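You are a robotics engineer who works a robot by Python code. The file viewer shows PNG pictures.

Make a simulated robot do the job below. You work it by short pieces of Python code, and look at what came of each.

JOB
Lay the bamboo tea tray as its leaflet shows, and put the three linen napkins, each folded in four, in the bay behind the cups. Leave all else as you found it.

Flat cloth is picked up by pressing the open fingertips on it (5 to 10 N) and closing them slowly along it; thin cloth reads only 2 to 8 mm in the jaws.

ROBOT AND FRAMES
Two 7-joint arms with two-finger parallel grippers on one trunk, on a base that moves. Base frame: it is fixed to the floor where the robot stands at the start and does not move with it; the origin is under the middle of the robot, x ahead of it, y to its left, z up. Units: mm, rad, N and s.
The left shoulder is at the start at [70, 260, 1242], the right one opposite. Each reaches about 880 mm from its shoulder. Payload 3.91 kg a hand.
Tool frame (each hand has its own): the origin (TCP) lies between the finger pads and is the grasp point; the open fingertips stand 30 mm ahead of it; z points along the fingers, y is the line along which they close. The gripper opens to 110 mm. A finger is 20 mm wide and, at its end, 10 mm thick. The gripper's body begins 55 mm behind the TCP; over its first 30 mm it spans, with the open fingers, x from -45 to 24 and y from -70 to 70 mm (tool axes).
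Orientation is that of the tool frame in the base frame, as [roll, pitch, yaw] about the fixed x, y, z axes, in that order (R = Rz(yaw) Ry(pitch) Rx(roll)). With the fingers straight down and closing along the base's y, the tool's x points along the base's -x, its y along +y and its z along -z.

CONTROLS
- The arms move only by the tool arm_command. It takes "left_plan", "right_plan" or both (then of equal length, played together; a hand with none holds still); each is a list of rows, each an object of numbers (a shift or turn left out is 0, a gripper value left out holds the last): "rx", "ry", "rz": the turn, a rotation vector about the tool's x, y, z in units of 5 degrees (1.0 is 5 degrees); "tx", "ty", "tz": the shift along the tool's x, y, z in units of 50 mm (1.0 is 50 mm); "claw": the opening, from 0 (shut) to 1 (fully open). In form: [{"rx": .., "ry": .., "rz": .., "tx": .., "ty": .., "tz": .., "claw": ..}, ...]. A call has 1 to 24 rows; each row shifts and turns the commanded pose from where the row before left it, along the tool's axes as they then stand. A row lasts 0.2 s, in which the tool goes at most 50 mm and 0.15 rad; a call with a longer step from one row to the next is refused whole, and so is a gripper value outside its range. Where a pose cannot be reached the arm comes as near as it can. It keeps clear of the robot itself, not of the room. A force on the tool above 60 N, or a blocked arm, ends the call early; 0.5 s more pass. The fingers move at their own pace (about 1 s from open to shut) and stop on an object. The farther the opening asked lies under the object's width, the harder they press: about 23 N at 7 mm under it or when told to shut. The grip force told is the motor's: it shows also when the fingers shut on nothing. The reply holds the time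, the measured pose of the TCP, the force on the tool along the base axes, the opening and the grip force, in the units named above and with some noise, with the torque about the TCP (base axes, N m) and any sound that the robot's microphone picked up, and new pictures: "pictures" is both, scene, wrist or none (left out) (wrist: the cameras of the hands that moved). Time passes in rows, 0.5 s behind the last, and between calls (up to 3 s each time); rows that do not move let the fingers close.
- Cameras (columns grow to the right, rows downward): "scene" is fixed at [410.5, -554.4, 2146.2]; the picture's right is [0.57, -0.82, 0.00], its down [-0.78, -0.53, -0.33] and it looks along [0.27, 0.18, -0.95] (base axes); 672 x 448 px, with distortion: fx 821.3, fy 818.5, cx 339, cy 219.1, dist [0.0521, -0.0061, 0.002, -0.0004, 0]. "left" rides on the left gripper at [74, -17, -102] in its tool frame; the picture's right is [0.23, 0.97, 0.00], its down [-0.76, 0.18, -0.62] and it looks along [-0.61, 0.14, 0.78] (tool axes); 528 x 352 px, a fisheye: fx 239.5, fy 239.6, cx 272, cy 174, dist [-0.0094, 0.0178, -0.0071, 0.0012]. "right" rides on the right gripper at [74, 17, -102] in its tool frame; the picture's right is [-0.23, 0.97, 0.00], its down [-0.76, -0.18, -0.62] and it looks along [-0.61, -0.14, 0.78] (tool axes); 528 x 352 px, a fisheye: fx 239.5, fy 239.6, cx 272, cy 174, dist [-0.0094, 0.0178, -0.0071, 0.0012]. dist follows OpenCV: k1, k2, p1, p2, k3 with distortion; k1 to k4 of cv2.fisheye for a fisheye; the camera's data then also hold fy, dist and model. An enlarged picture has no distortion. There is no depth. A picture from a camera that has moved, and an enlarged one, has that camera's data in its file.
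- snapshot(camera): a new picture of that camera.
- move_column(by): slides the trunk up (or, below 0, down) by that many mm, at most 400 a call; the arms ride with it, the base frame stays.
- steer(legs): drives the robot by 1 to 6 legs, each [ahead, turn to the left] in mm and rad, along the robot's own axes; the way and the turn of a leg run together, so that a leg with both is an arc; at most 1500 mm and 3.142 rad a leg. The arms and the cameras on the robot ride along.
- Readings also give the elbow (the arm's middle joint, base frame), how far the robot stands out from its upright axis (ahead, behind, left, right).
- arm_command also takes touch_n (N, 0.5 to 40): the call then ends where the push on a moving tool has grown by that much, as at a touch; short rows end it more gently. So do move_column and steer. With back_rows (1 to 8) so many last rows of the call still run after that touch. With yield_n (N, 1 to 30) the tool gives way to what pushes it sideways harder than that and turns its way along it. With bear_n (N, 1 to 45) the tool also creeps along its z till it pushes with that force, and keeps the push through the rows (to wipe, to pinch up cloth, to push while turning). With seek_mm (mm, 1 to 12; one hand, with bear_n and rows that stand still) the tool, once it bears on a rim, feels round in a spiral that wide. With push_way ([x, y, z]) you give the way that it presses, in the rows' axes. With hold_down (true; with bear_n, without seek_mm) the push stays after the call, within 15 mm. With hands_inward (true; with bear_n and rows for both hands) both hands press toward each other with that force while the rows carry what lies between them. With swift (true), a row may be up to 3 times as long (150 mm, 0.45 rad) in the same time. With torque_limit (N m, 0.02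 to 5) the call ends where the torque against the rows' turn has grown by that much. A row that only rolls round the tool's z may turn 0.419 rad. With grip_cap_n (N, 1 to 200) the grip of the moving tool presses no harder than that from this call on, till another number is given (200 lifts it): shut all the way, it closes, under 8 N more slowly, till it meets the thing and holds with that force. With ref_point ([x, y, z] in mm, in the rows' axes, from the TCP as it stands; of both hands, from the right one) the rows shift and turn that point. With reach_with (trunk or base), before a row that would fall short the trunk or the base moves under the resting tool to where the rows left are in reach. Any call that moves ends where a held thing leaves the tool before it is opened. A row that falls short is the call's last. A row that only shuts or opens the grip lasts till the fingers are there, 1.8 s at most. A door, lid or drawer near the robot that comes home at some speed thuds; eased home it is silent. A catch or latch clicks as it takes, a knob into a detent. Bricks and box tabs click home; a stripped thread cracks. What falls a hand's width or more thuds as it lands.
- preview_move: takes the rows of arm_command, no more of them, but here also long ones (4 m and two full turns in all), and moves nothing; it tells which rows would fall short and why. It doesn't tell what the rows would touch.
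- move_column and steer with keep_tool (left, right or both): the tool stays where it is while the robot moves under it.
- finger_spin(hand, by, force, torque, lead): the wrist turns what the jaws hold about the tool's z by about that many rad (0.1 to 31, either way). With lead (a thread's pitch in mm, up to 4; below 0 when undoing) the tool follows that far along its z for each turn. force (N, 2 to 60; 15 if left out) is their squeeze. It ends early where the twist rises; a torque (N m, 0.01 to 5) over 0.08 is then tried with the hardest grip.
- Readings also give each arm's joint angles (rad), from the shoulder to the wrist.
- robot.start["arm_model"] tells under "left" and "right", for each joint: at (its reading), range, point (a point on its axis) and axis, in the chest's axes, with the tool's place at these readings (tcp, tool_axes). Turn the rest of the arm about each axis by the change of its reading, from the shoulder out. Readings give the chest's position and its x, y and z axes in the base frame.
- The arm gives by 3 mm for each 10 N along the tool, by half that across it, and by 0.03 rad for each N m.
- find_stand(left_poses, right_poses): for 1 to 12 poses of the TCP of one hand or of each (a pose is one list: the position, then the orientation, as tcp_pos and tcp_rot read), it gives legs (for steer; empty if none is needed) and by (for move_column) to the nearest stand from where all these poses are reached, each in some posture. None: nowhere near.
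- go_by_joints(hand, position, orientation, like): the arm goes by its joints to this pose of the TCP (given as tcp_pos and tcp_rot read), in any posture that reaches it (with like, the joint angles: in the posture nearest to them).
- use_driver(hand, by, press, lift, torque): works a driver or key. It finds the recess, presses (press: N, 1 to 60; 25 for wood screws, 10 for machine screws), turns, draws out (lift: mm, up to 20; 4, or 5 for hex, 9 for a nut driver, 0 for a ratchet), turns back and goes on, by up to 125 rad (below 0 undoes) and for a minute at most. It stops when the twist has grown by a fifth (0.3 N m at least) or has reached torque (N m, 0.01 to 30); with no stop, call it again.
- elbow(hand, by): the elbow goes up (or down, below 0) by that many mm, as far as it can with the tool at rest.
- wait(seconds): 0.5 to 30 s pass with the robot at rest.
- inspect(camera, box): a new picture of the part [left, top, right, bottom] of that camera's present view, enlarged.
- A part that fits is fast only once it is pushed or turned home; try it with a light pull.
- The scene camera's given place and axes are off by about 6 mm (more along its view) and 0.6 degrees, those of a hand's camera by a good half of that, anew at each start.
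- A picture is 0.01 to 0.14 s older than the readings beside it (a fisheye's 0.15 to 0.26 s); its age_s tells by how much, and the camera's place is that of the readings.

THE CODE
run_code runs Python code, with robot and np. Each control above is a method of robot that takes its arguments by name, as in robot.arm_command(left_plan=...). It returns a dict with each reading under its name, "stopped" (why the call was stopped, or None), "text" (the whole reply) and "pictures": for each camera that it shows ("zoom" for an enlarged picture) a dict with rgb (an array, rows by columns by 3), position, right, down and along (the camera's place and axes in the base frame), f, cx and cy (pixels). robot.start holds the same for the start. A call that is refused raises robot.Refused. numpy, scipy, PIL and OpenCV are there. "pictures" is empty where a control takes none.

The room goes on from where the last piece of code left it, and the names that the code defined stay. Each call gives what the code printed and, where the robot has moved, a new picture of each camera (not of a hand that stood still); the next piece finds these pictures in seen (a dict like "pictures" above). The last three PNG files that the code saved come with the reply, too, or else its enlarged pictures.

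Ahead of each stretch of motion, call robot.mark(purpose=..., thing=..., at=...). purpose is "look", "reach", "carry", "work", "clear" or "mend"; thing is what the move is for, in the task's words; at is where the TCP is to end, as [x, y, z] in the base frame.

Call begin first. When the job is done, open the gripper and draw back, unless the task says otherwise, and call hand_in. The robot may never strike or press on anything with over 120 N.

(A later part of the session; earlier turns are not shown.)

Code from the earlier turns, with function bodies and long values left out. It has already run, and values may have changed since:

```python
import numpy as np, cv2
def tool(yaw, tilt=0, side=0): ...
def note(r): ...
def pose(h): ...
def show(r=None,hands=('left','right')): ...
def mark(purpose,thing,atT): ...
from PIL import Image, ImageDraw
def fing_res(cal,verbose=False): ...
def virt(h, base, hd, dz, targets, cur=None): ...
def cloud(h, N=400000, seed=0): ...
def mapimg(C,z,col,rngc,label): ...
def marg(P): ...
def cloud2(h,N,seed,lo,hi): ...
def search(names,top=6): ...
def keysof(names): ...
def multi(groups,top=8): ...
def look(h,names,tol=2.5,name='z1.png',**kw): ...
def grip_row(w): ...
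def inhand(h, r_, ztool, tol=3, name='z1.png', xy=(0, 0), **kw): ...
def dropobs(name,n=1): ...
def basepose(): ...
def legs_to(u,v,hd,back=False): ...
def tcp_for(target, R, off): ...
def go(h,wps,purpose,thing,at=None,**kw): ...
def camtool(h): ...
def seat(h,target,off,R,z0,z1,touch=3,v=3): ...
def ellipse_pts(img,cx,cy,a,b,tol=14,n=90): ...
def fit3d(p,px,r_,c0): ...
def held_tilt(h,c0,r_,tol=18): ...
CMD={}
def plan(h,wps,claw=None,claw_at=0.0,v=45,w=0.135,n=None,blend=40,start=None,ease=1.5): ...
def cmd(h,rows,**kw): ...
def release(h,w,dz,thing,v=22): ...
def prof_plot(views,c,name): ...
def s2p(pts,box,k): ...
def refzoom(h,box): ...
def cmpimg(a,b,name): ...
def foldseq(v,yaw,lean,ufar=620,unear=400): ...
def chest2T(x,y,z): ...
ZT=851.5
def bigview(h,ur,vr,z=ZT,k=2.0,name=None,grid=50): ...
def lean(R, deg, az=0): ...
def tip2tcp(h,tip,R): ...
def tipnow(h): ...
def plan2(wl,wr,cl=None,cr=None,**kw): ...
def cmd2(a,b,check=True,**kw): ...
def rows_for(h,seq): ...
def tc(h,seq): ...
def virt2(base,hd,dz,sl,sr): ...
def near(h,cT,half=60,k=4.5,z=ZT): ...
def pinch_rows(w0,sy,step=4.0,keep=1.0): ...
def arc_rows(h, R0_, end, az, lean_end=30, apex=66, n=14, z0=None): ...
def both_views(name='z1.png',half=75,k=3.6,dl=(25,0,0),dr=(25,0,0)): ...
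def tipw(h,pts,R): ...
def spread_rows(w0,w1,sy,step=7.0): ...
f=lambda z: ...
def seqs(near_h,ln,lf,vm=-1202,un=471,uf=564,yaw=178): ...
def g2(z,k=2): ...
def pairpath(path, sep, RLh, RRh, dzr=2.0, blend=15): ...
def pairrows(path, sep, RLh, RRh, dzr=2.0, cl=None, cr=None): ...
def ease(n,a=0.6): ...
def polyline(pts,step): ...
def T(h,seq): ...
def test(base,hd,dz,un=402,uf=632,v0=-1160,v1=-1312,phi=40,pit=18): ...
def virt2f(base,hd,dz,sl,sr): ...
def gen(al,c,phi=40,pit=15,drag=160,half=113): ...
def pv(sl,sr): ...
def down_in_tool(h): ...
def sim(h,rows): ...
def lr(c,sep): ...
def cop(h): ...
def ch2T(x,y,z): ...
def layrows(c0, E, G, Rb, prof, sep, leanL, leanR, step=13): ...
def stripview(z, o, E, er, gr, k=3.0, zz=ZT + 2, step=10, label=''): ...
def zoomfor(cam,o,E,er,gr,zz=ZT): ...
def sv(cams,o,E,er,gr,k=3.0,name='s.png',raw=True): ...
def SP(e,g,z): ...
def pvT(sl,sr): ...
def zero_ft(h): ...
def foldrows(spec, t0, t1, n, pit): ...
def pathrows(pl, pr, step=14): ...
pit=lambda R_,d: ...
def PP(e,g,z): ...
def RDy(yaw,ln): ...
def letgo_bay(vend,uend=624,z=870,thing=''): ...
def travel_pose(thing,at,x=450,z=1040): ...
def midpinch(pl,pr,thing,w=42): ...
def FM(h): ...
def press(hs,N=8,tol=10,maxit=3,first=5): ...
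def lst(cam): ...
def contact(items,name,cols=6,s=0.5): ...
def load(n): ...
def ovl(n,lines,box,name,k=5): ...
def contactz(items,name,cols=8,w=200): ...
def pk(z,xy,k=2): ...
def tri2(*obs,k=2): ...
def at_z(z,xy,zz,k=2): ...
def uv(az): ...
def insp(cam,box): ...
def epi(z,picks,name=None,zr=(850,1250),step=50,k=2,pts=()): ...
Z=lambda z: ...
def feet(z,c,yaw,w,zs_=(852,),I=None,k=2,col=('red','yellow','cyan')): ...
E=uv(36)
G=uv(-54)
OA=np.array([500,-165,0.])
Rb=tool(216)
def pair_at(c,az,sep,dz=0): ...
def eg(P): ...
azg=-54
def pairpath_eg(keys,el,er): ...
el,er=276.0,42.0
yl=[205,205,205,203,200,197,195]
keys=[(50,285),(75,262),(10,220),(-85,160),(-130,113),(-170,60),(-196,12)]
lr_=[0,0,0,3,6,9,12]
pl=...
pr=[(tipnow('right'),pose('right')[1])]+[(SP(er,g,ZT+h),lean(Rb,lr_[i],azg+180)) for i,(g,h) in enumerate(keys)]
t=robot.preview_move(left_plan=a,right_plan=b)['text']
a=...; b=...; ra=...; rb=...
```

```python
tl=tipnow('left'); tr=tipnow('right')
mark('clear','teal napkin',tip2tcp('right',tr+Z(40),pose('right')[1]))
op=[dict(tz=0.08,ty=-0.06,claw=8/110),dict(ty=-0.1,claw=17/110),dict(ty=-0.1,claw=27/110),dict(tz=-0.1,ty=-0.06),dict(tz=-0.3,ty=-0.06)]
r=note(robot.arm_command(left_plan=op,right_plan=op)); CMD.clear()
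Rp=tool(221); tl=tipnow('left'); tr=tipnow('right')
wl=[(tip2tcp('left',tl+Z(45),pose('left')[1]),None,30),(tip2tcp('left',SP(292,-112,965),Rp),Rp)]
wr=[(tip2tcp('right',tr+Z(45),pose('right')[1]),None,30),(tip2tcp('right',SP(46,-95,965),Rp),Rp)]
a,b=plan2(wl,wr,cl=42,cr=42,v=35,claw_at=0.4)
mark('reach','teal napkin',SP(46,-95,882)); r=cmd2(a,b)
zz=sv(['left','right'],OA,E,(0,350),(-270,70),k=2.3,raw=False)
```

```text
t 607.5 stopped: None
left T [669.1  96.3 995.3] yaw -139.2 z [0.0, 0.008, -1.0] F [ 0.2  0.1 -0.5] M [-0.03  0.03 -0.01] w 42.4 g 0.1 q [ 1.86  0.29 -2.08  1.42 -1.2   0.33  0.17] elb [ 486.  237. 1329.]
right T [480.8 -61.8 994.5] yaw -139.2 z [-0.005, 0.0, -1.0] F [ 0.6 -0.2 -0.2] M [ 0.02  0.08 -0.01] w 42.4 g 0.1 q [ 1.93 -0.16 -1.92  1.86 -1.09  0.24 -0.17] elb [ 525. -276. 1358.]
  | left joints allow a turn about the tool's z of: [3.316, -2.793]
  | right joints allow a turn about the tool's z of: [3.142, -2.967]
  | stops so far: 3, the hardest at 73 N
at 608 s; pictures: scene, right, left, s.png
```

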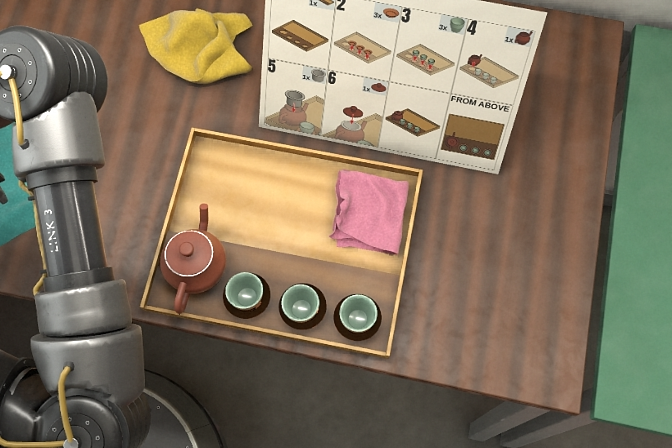

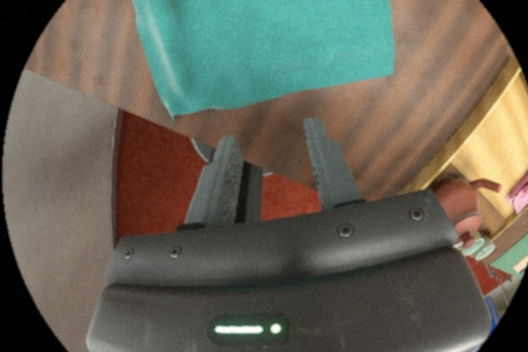

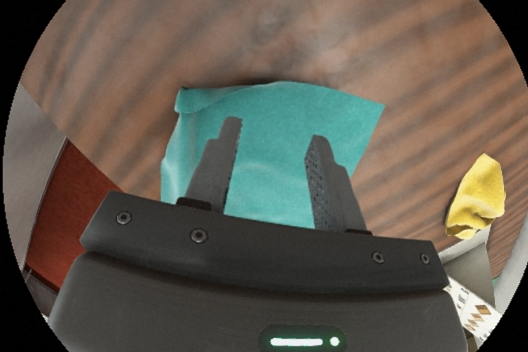

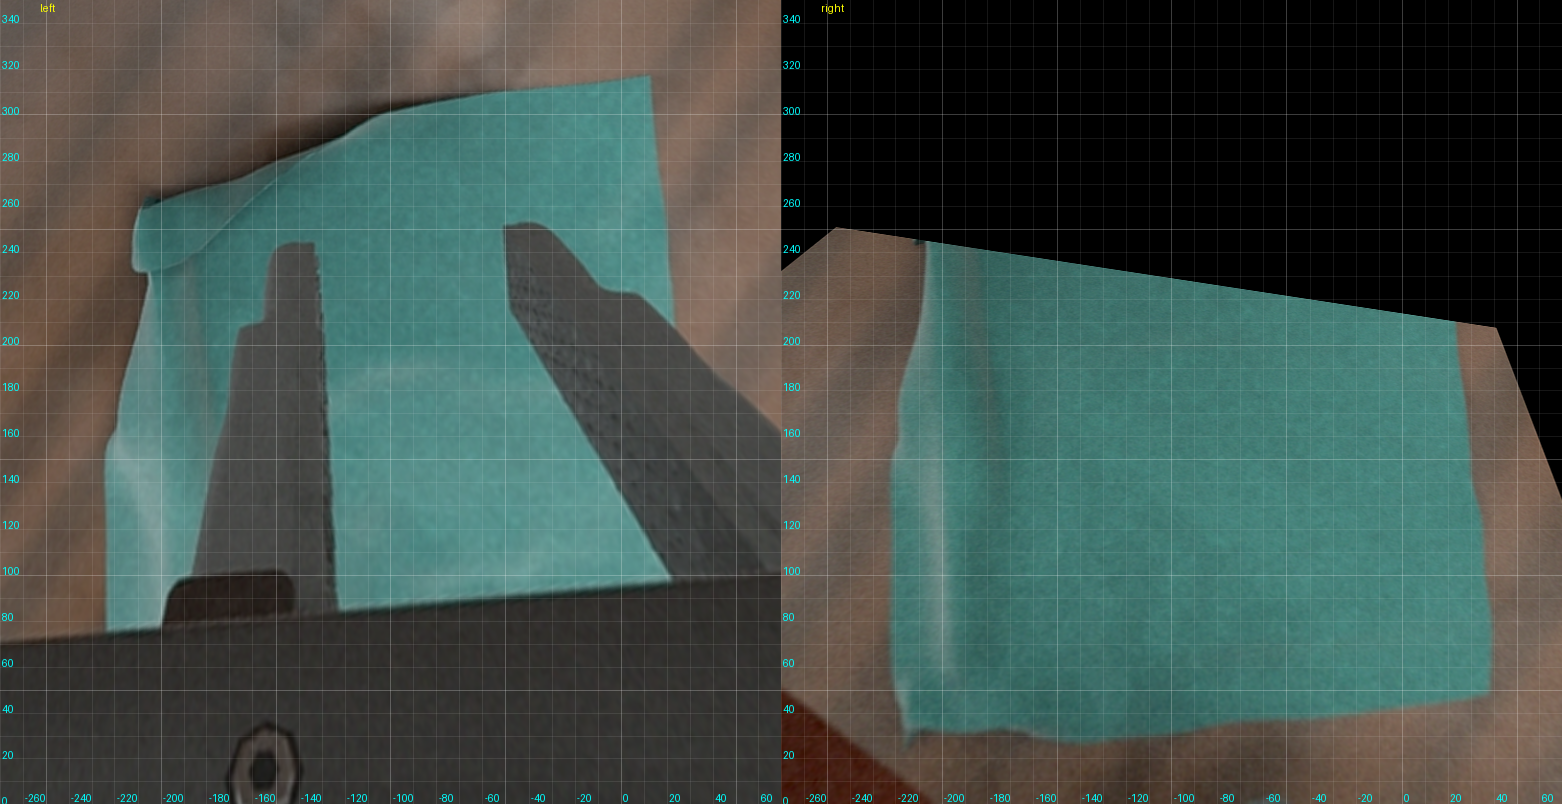

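```python
zl=insp('left',[160,60,260,160]); zr=insp('right',[140,60,220,140]); Image.fromarray(g2(zl)).save('a.png'); Image.fromarray(g2(zr,1.4)).save('b.png')
```

```text
at 608 s; pictures: a.png, b.png
```

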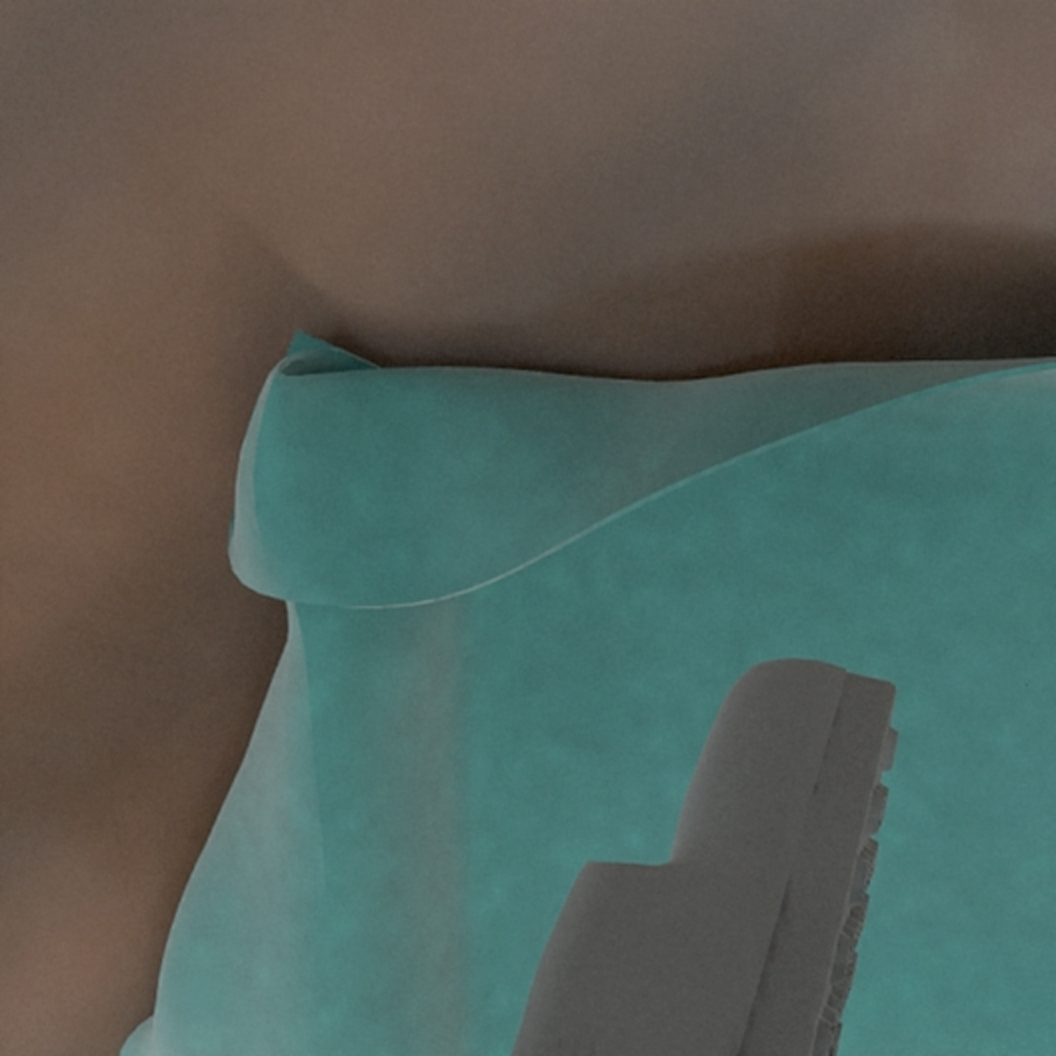

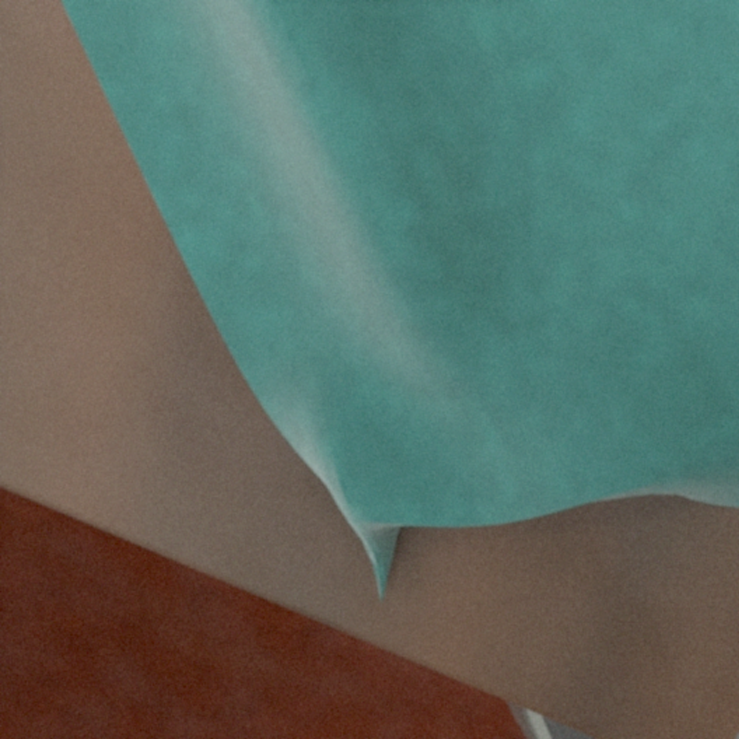

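```python
Rp=tool(221.4); Ep=uv(41.4); Gp=uv(-48.6)
pr0=SP(42,-101.5,857); ps=SP(218,-166,854)
wl=[(tip2tcp('left',ps+Z(40),Rp),Rp,25),(tip2tcp('left',ps,Rp),Rp)]
wr=[(tip2tcp('right',pr0+Z(35),Rp),Rp,25),(tip2tcp('right',pr0,Rp),Rp)]
a,b=plan2(wl,wr,cl=36,cr=40,v=30)
mark('reach','teal napkin',wr[-1][0]); r=cmd2(a,b); zero_ft('left'); zero_ft('right')
mark('work','teal napkin',wr[-1][0]); r=press(['right'],N=7,tol=9); print(eg(tipnow('left')),eg(tipnow('right')))
zl=insp('left',[170,20,370,200]); zr=insp('right',[190,60,370,200]); Image.fromarray(np.hstack([g2(zl,1.5),g2(zr,1.5)])).save('a.png')
```

```text
t 609.3 stopped: None
left T [577.8  98.5 883.1] yaw -138.7 z [0.003, 0.007, -1.0] F [ 0.1 -0.5  0.2] M [0.02 0.01 0.  ] w 36.3 g 0.0 q [ 1.68  0.41 -2.09  1.78 -1.09  0.    0.4 ] elb [ 481.  280. 1259.]
right T [474.8 -58.6 886.1] yaw -138.6 z [0.004, -0.001, -1.0] F [ 0.4  0.  -0.1] M [ 0.01  0.06 -0.01] w 39.4 g 0.2 q [ 1.73 -0.24 -2.08  1.77 -1.01  0.04 -0.22] elb [ 532. -250. 1276.]
  | left joints allow a turn about the tool's z of: [3.491, -2.618]
  | right joints allow a turn about the tool's z of: [3.316, -2.618]
  | stops so far: 3, the hardest at 73 N
{'right': (-9.9, 8.7)}
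{'right': (-16.0, 6.3)}
{'right': (20.1, 8.4)}
{'right': (7.4, 8.3)}
[ 218.3 -167.2  853.9] [  42.4 -101.9  851.9]
at 613 s; pictures: scene, right, left, a.png
```

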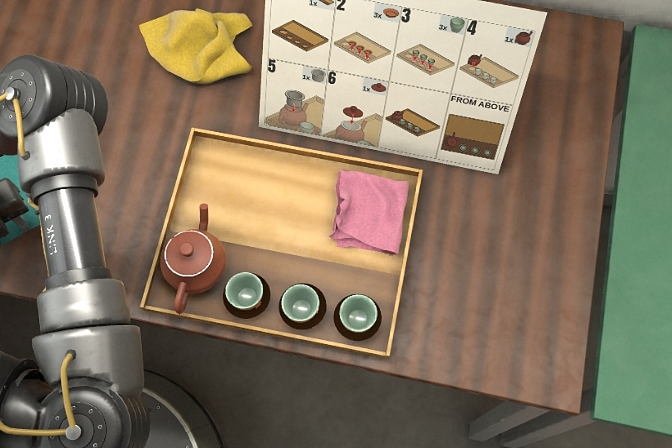

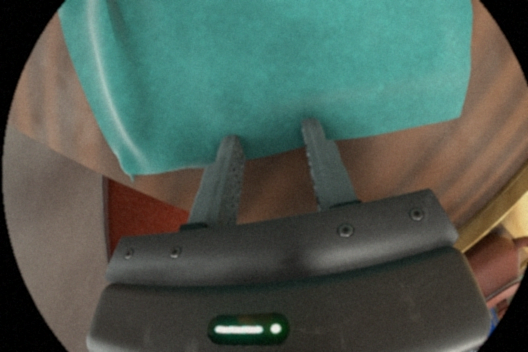

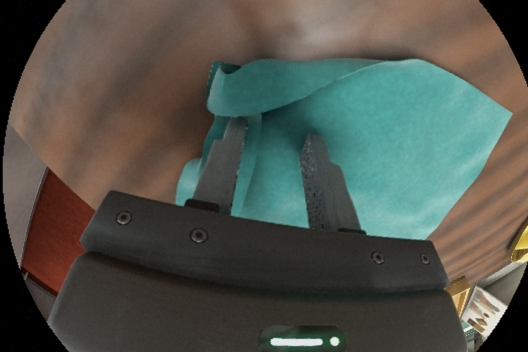

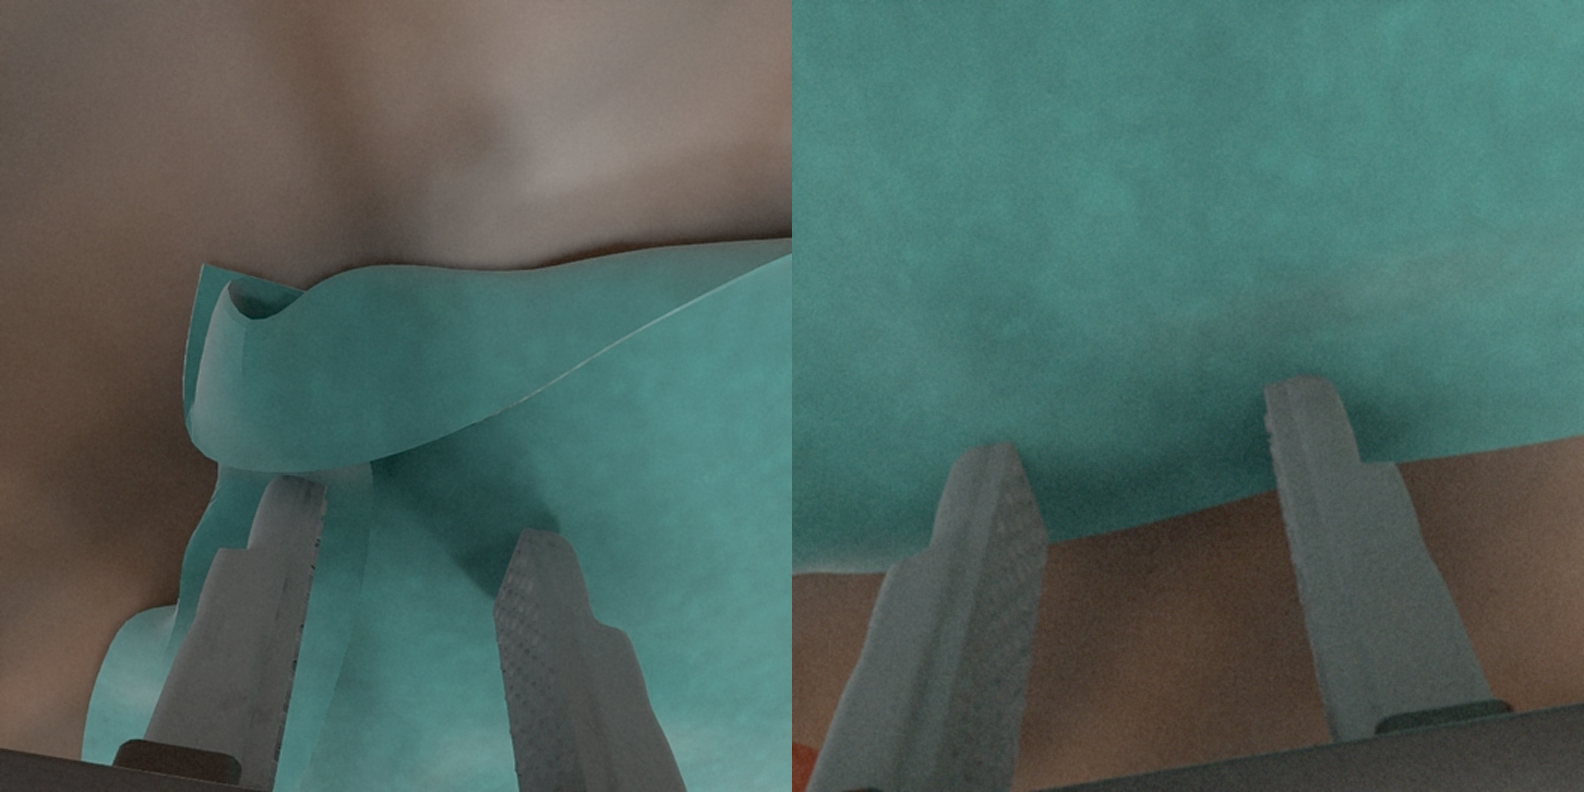

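```python
tl=tipnow('left')
wl=tipw('left',[tl+40*Ep-3*Gp+Z(0.5),tl+76*Ep-8*Gp+Z(1.5)],Rp)
r=go('left',wl,'mend','teal napkin',v=9,tail=[{}])
zl=insp('left',[150,40,400,220]); Image.fromarray(g2(zl,2)).save('a.png')
```

```text
rows 12
t 615.5 stopped: None
left T [629.2 155.5 885.5] yaw -138.7 z [-0.003, -0.004, -1.0] F [ 0.2 -0.1 -0.6] M [-0.01  0.01 -0.02] w 36.4 g 0.2 q [ 1.69  0.46 -2.13  1.54 -1.07  0.13  0.14] elb [ 473.  297. 1259.]
  | left joints allow a turn about the tool's z of: [3.316, -2.967]
  | stops so far: 3, the hardest at 73 N
at 616 s; pictures: scene, left, a.png
```

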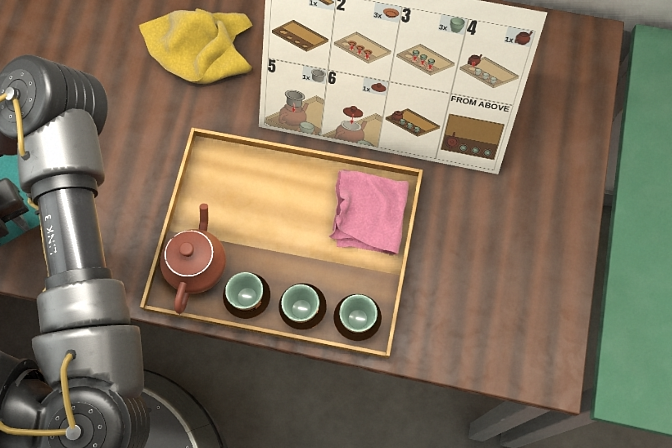

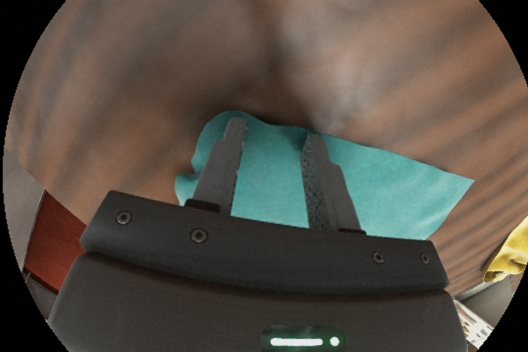

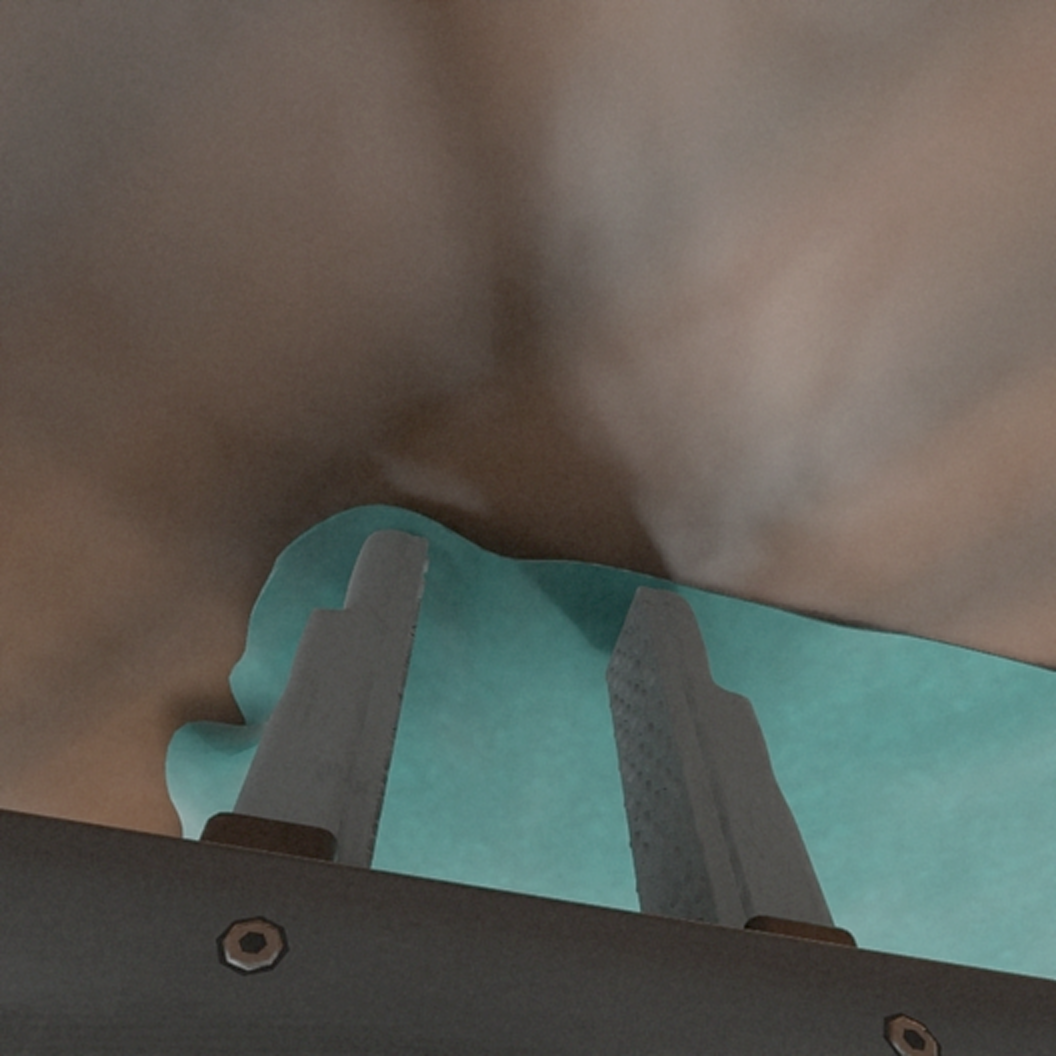

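```python
zz=sv(['left','right'],OA,E,(0,350),(-270,70),k=2.3,raw=False)
zl=insp('left',[400,120,500,220]); Image.fromarray(g2(zl,1)).save('a.png')
```

```text
at 616 s; pictures: s.png, a.png
```

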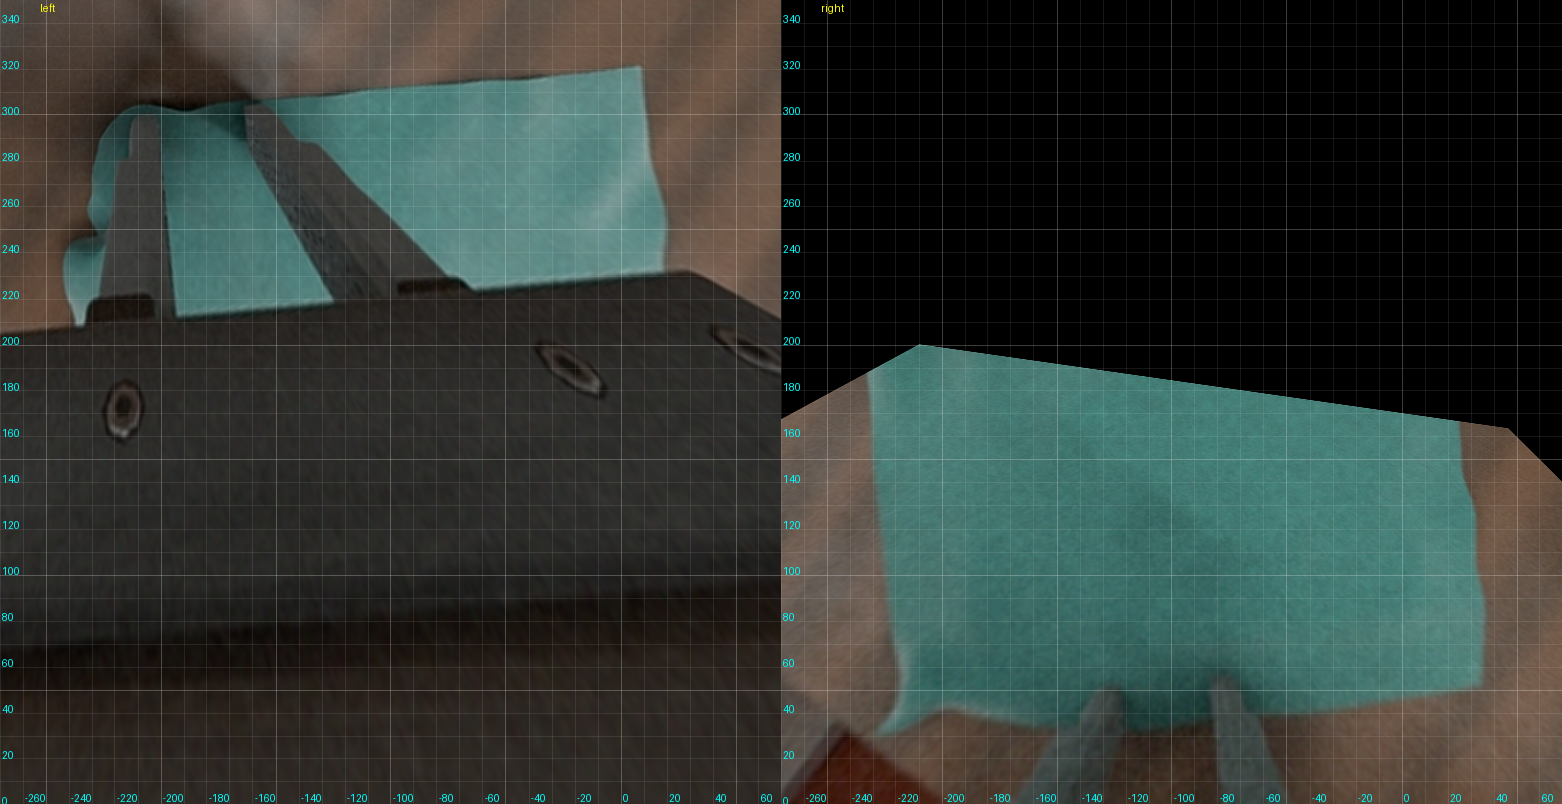

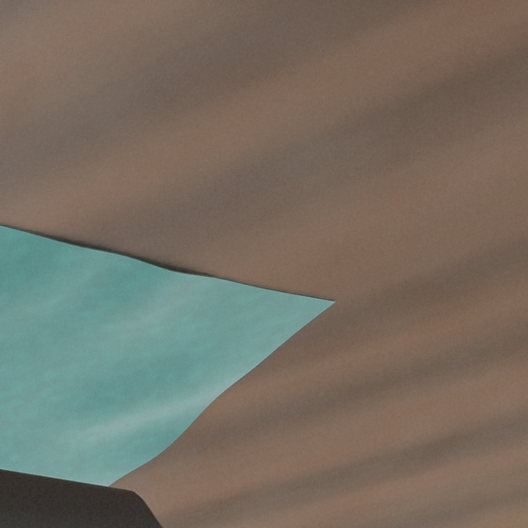

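```python
tl=tipnow('left'); pl0=SP(297.5,-128.5,857)
wl=tipw('left',[tl+Z(16)+6*Gp,pl0+Z(14)-4*Gp,pl0],Rp)
r=go('left',wl,'reach','teal napkin',claw=40,v=20,blend=10); zero_ft('left')
mark('work','teal napkin',wl[-1][0]); r=press(['left','right'],N=7.5,tol=11); print(eg(tipnow('left')),eg(tipnow('right')))
zl=insp('left',[170,60,370,200]); Image.fromarray(g2(zl,1.5)).save('a.png')
```

```text
rows 6
t 617.1 stopped: None
left T [663.8 114.3 886.6] yaw -138.7 z [-0.003, -0.004, -1.0] F [ 0.1 -0.  -0.4] M [-0.01  0.    0.  ] w 40.4 g 0.1 q [ 1.66  0.31 -2.13  1.36 -1.07  0.2   0.12] elb [ 495.  246. 1255.]
  | left joints allow a turn about the tool's z of: [3.316, -2.967]
  | stops so far: 3, the hardest at 73 N
{'left': (-7.3, 8.6), 'right': (6.3, 8.1)}
[ 297.6 -128.7  851.8] [  42.3 -102.   851.9]
at 618 s; pictures: scene, left, a.png
```

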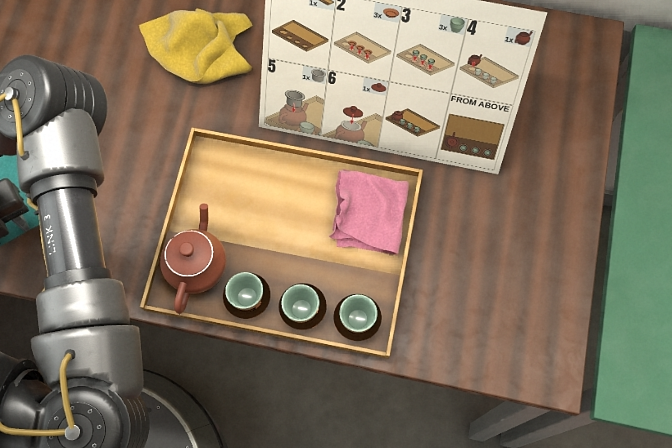

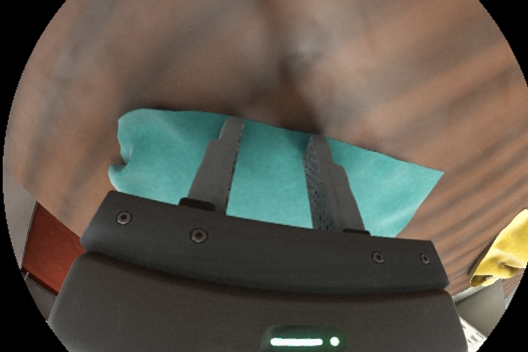

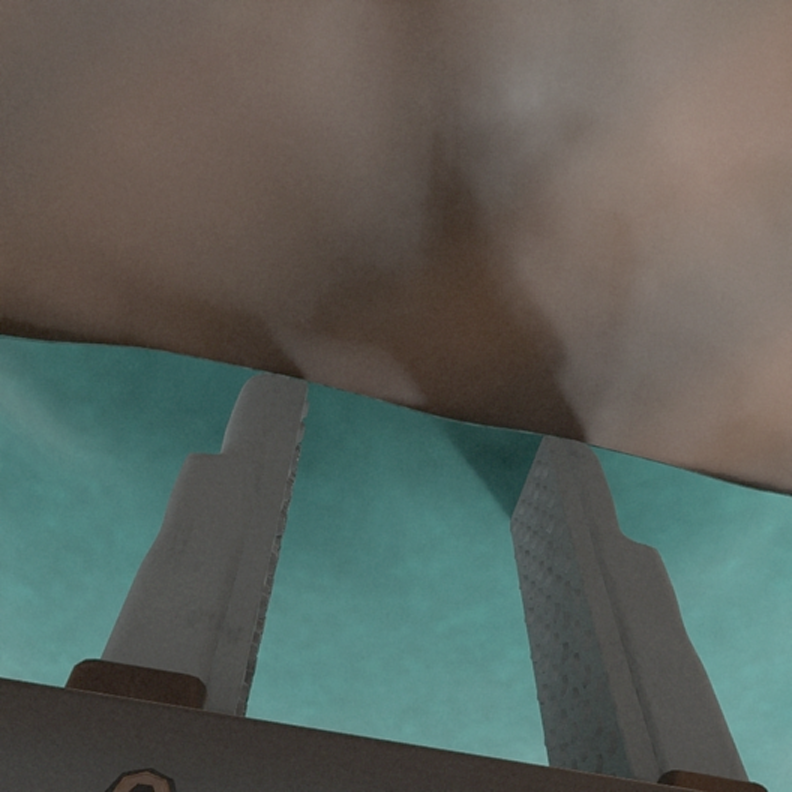

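```python
rows=pinch_rows(40,0,step=3.8)
r=note(robot.arm_command(left_plan=rows,right_plan=rows,bear_n=7.5)); show(r); print(eg(tipnow('left')),eg(tipnow('right')))
zl=insp('left',[200,70,350,200]); zr=insp('right',[190,40,350,200]); Image.fromarray(np.hstack([g2(zl,1.5),g2(zr,1.5)])).save('a.png')
```

```text
t 625.9 stopped: None
left T [664.4 113.2 881.6] yaw -138.7 z [0.006, 0.001, -1.0] F [ 0.5 -0.9  7.3] M [-0.04  0.05 -0.01] w 5.4 g 4.4 q [ 1.65  0.31 -2.12  1.35 -1.06  0.18  0.12] elb [ 495.  246. 1251.]
right T [474.4 -59.3 880.9] yaw -138.7 z [0.006, -0.002, -1.0] F [ 1.3 -1.5  7.9] M [-0.07  0.09 -0.01] w 2.8 g 2.6 q [ 1.71 -0.24 -2.09  1.76 -1.01  0.03 -0.23] elb [ 533. -248. 1271.]
  | left joints allow a turn about the tool's z of: [3.316, -2.967]
  | right joints allow a turn about the tool's z of: [3.316, -2.443]
  | stops so far: 3, the hardest at 73 N
[ 297.3 -127.4  851.8] [  42.1 -101.   851.9]
at 626 s; pictures: scene, right, left, a.png
```

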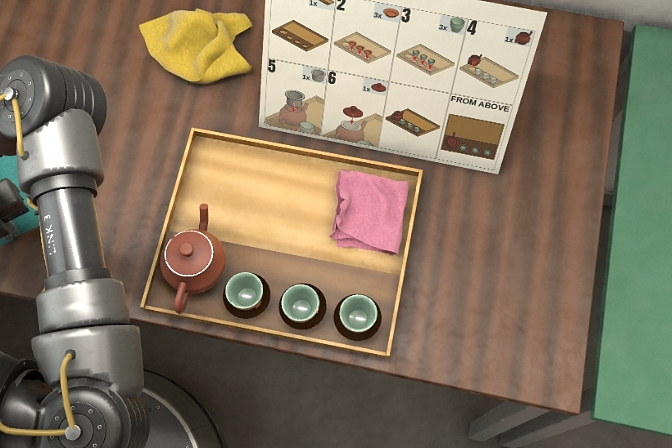

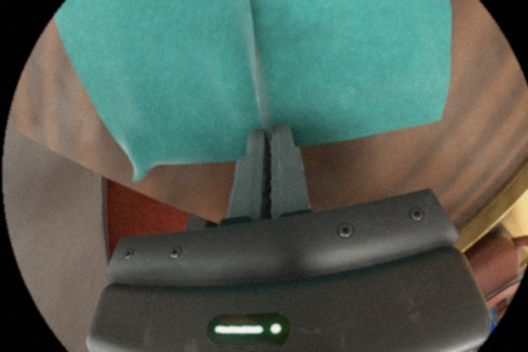

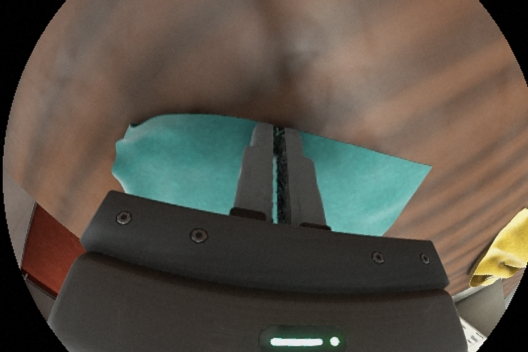

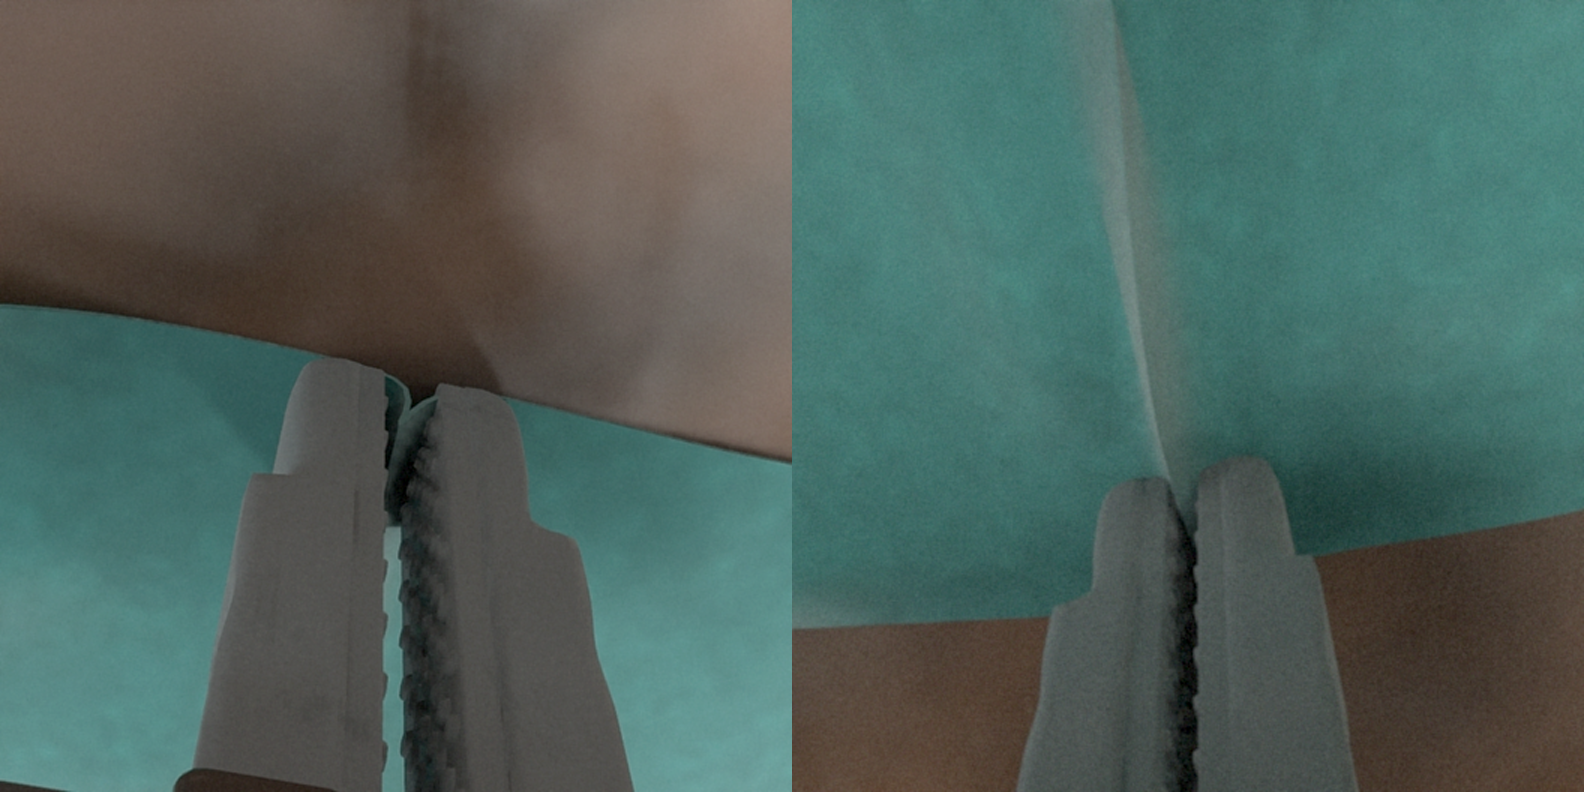

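```python
OA=np.array([510,-150,0.]); tl=tipnow('left'); tr=tipnow('right'); sep=255.5; c0=(tl+tr)/2
c1=SP(10+sep/2,-180,998)
keys=[(np.r_[c0[:2],900],41.4),(np.r_[c0[:2],965],41),(np.r_[(0.7*c0+0.3*c1)[:2],1000],39.5),(c1,36)]
pl=[(tl,pose('left')[1])]; pr=[(tr,pose('right')[1])]
for c_,az in keys:
    l_,r_=pair_at(c_,az,sep); pl.append((l_,tool(180+az))); pr.append((r_,lean(tool(180+az),0 if c_[2]<990 else 4,azg+180)))
a,b=pathrows(pl,pr,step=16); print(len(a))
mark('carry','teal napkin',tip2tcp('right',pr[-1][0],pr[-1][1])); r=cmd2(a+[{}],b+[{}])
zl=insp('left',[170,0,380,200]); zr=insp('right',[150,0,400,200]); Image.fromarray(np.hstack([g2(zl,1.5),g2(zr,1.5)])).save('a.png')
```

```text
14
t 629.3 stopped: None
left T [ 618.8  153.  1024.3] yaw -143.9 z [-0.005, -0.002, -1.0] F [ 0.2  0.  -0.9] M [-0.02  0.04 -0.01] w 2.0 g 23.1 q [ 1.95  0.5  -2.05  1.68 -1.25  0.3   0.12] elb [ 447.  308. 1351.]
right T [ 414.    -1.8 1025.5] yaw -143.9 z [-0.046, 0.059, -0.997] F [ 0.4 -0.2 -0.1] M [0.01 0.05 0.  ] w 2.1 g 23.3 q [ 1.96 -0.28 -1.76  1.85 -1.1   0.28  0.07] elb [ 502. -232. 1367.]
  | left joints allow a turn about the tool's z of: [3.142, -2.793]
  | right joints allow a turn about the tool's z of: [2.967, -2.443]
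  | stops so far: 3, the hardest at 73 N
at 629 s; pictures: scene, right, left, a.png
```

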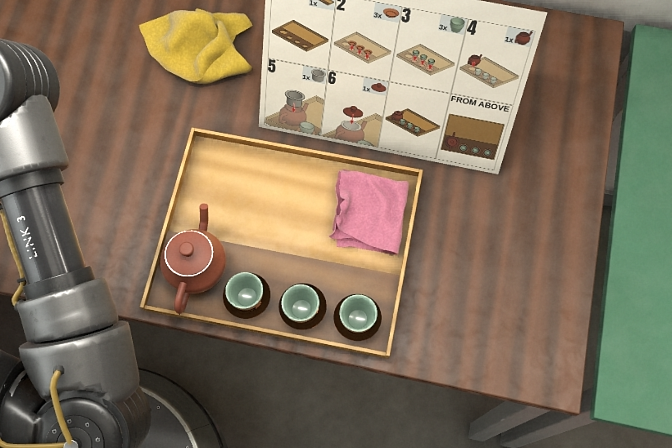

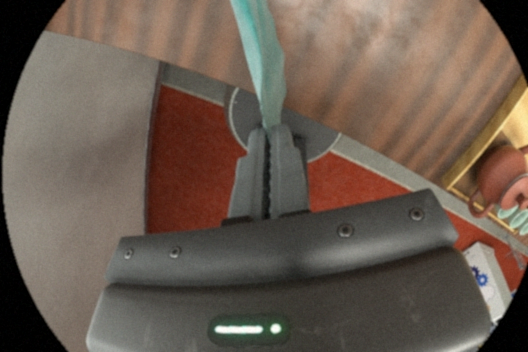

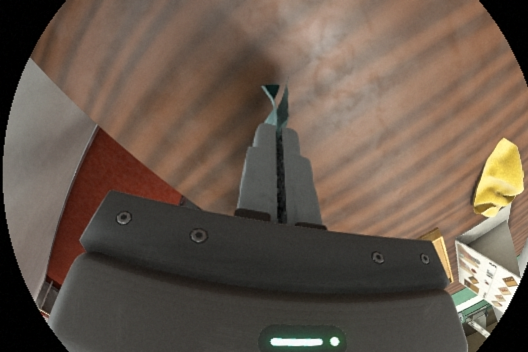

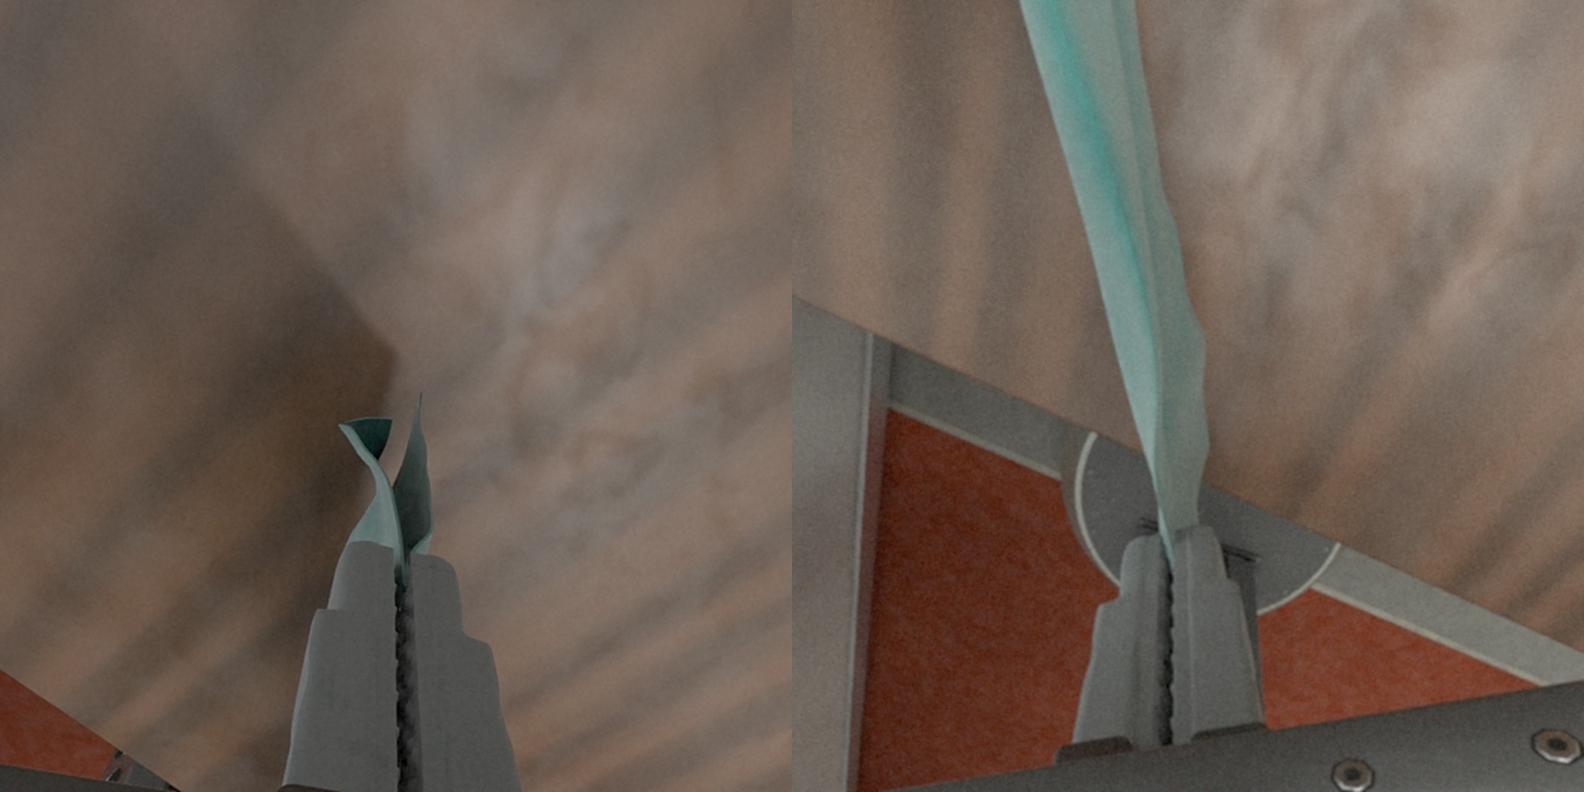

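```python
c0=SP(10+sep/2,-180,0)
tl=tipnow('left'); tr=tipnow('right'); print(eg(tl),eg(tr))
prof=[(0,tl[2],tr[2],0.12),(2,980,980,0.12),(42,953,953,0.2),(140,882,882,0.7),(180,864,866,1)]
a,b=layrows(c0,E,G,Rb,prof,sep,8,27); print(len(a))
mark('work','teal napkin',tip2tcp('right',SP(10,0,866),lean(Rb,27,azg+180))); r=cmd2(a+[{}],b+[{}]); print(eg(tipnow('left')),eg(tipnow('right')))
zz=sv(['left','right','scene'],OA,E,(-30,300),(-160,40),k=2.5,raw=False)
```

```text
[ 266.5 -180.3  994.5] [  10.  -179.2  996.6]
18
t 633.9 stopped: None
left T [726.1   4.3 893.2] yaw -143.7 z [-0.078, 0.111, -0.991] F [ 0.   0.3 -0.3] M [-0.05  0.   -0.01] w 2.0 g 23.2 q [ 1.56 -0.27 -2.47  0.52 -1.19  0.72 -0.13] elb [ 506.   34. 1209.]
right T [ 526.1 -155.6  891. ] yaw -144.1 z [-0.267, 0.369, -0.89] F [ 0.4 -0.1  0.6] M [-0.03  0.03  0.  ] w 2.0 g 23.5 q [ 1.6   0.35 -2.02  1.84 -0.75  0.19 -0.62] elb [ 559. -465. 1232.]
  | left joints allow a turn about the tool's z of: [2.967, -3.316]
  | right joints allow a turn about the tool's z of: [3.665, -2.443]
  | stops so far: 3, the hardest at 73 N
[266.1  -0.9 863.6] [ 10.3  -0.3 865.3]
at 634 s; pictures: scene, right, left, s.png
```

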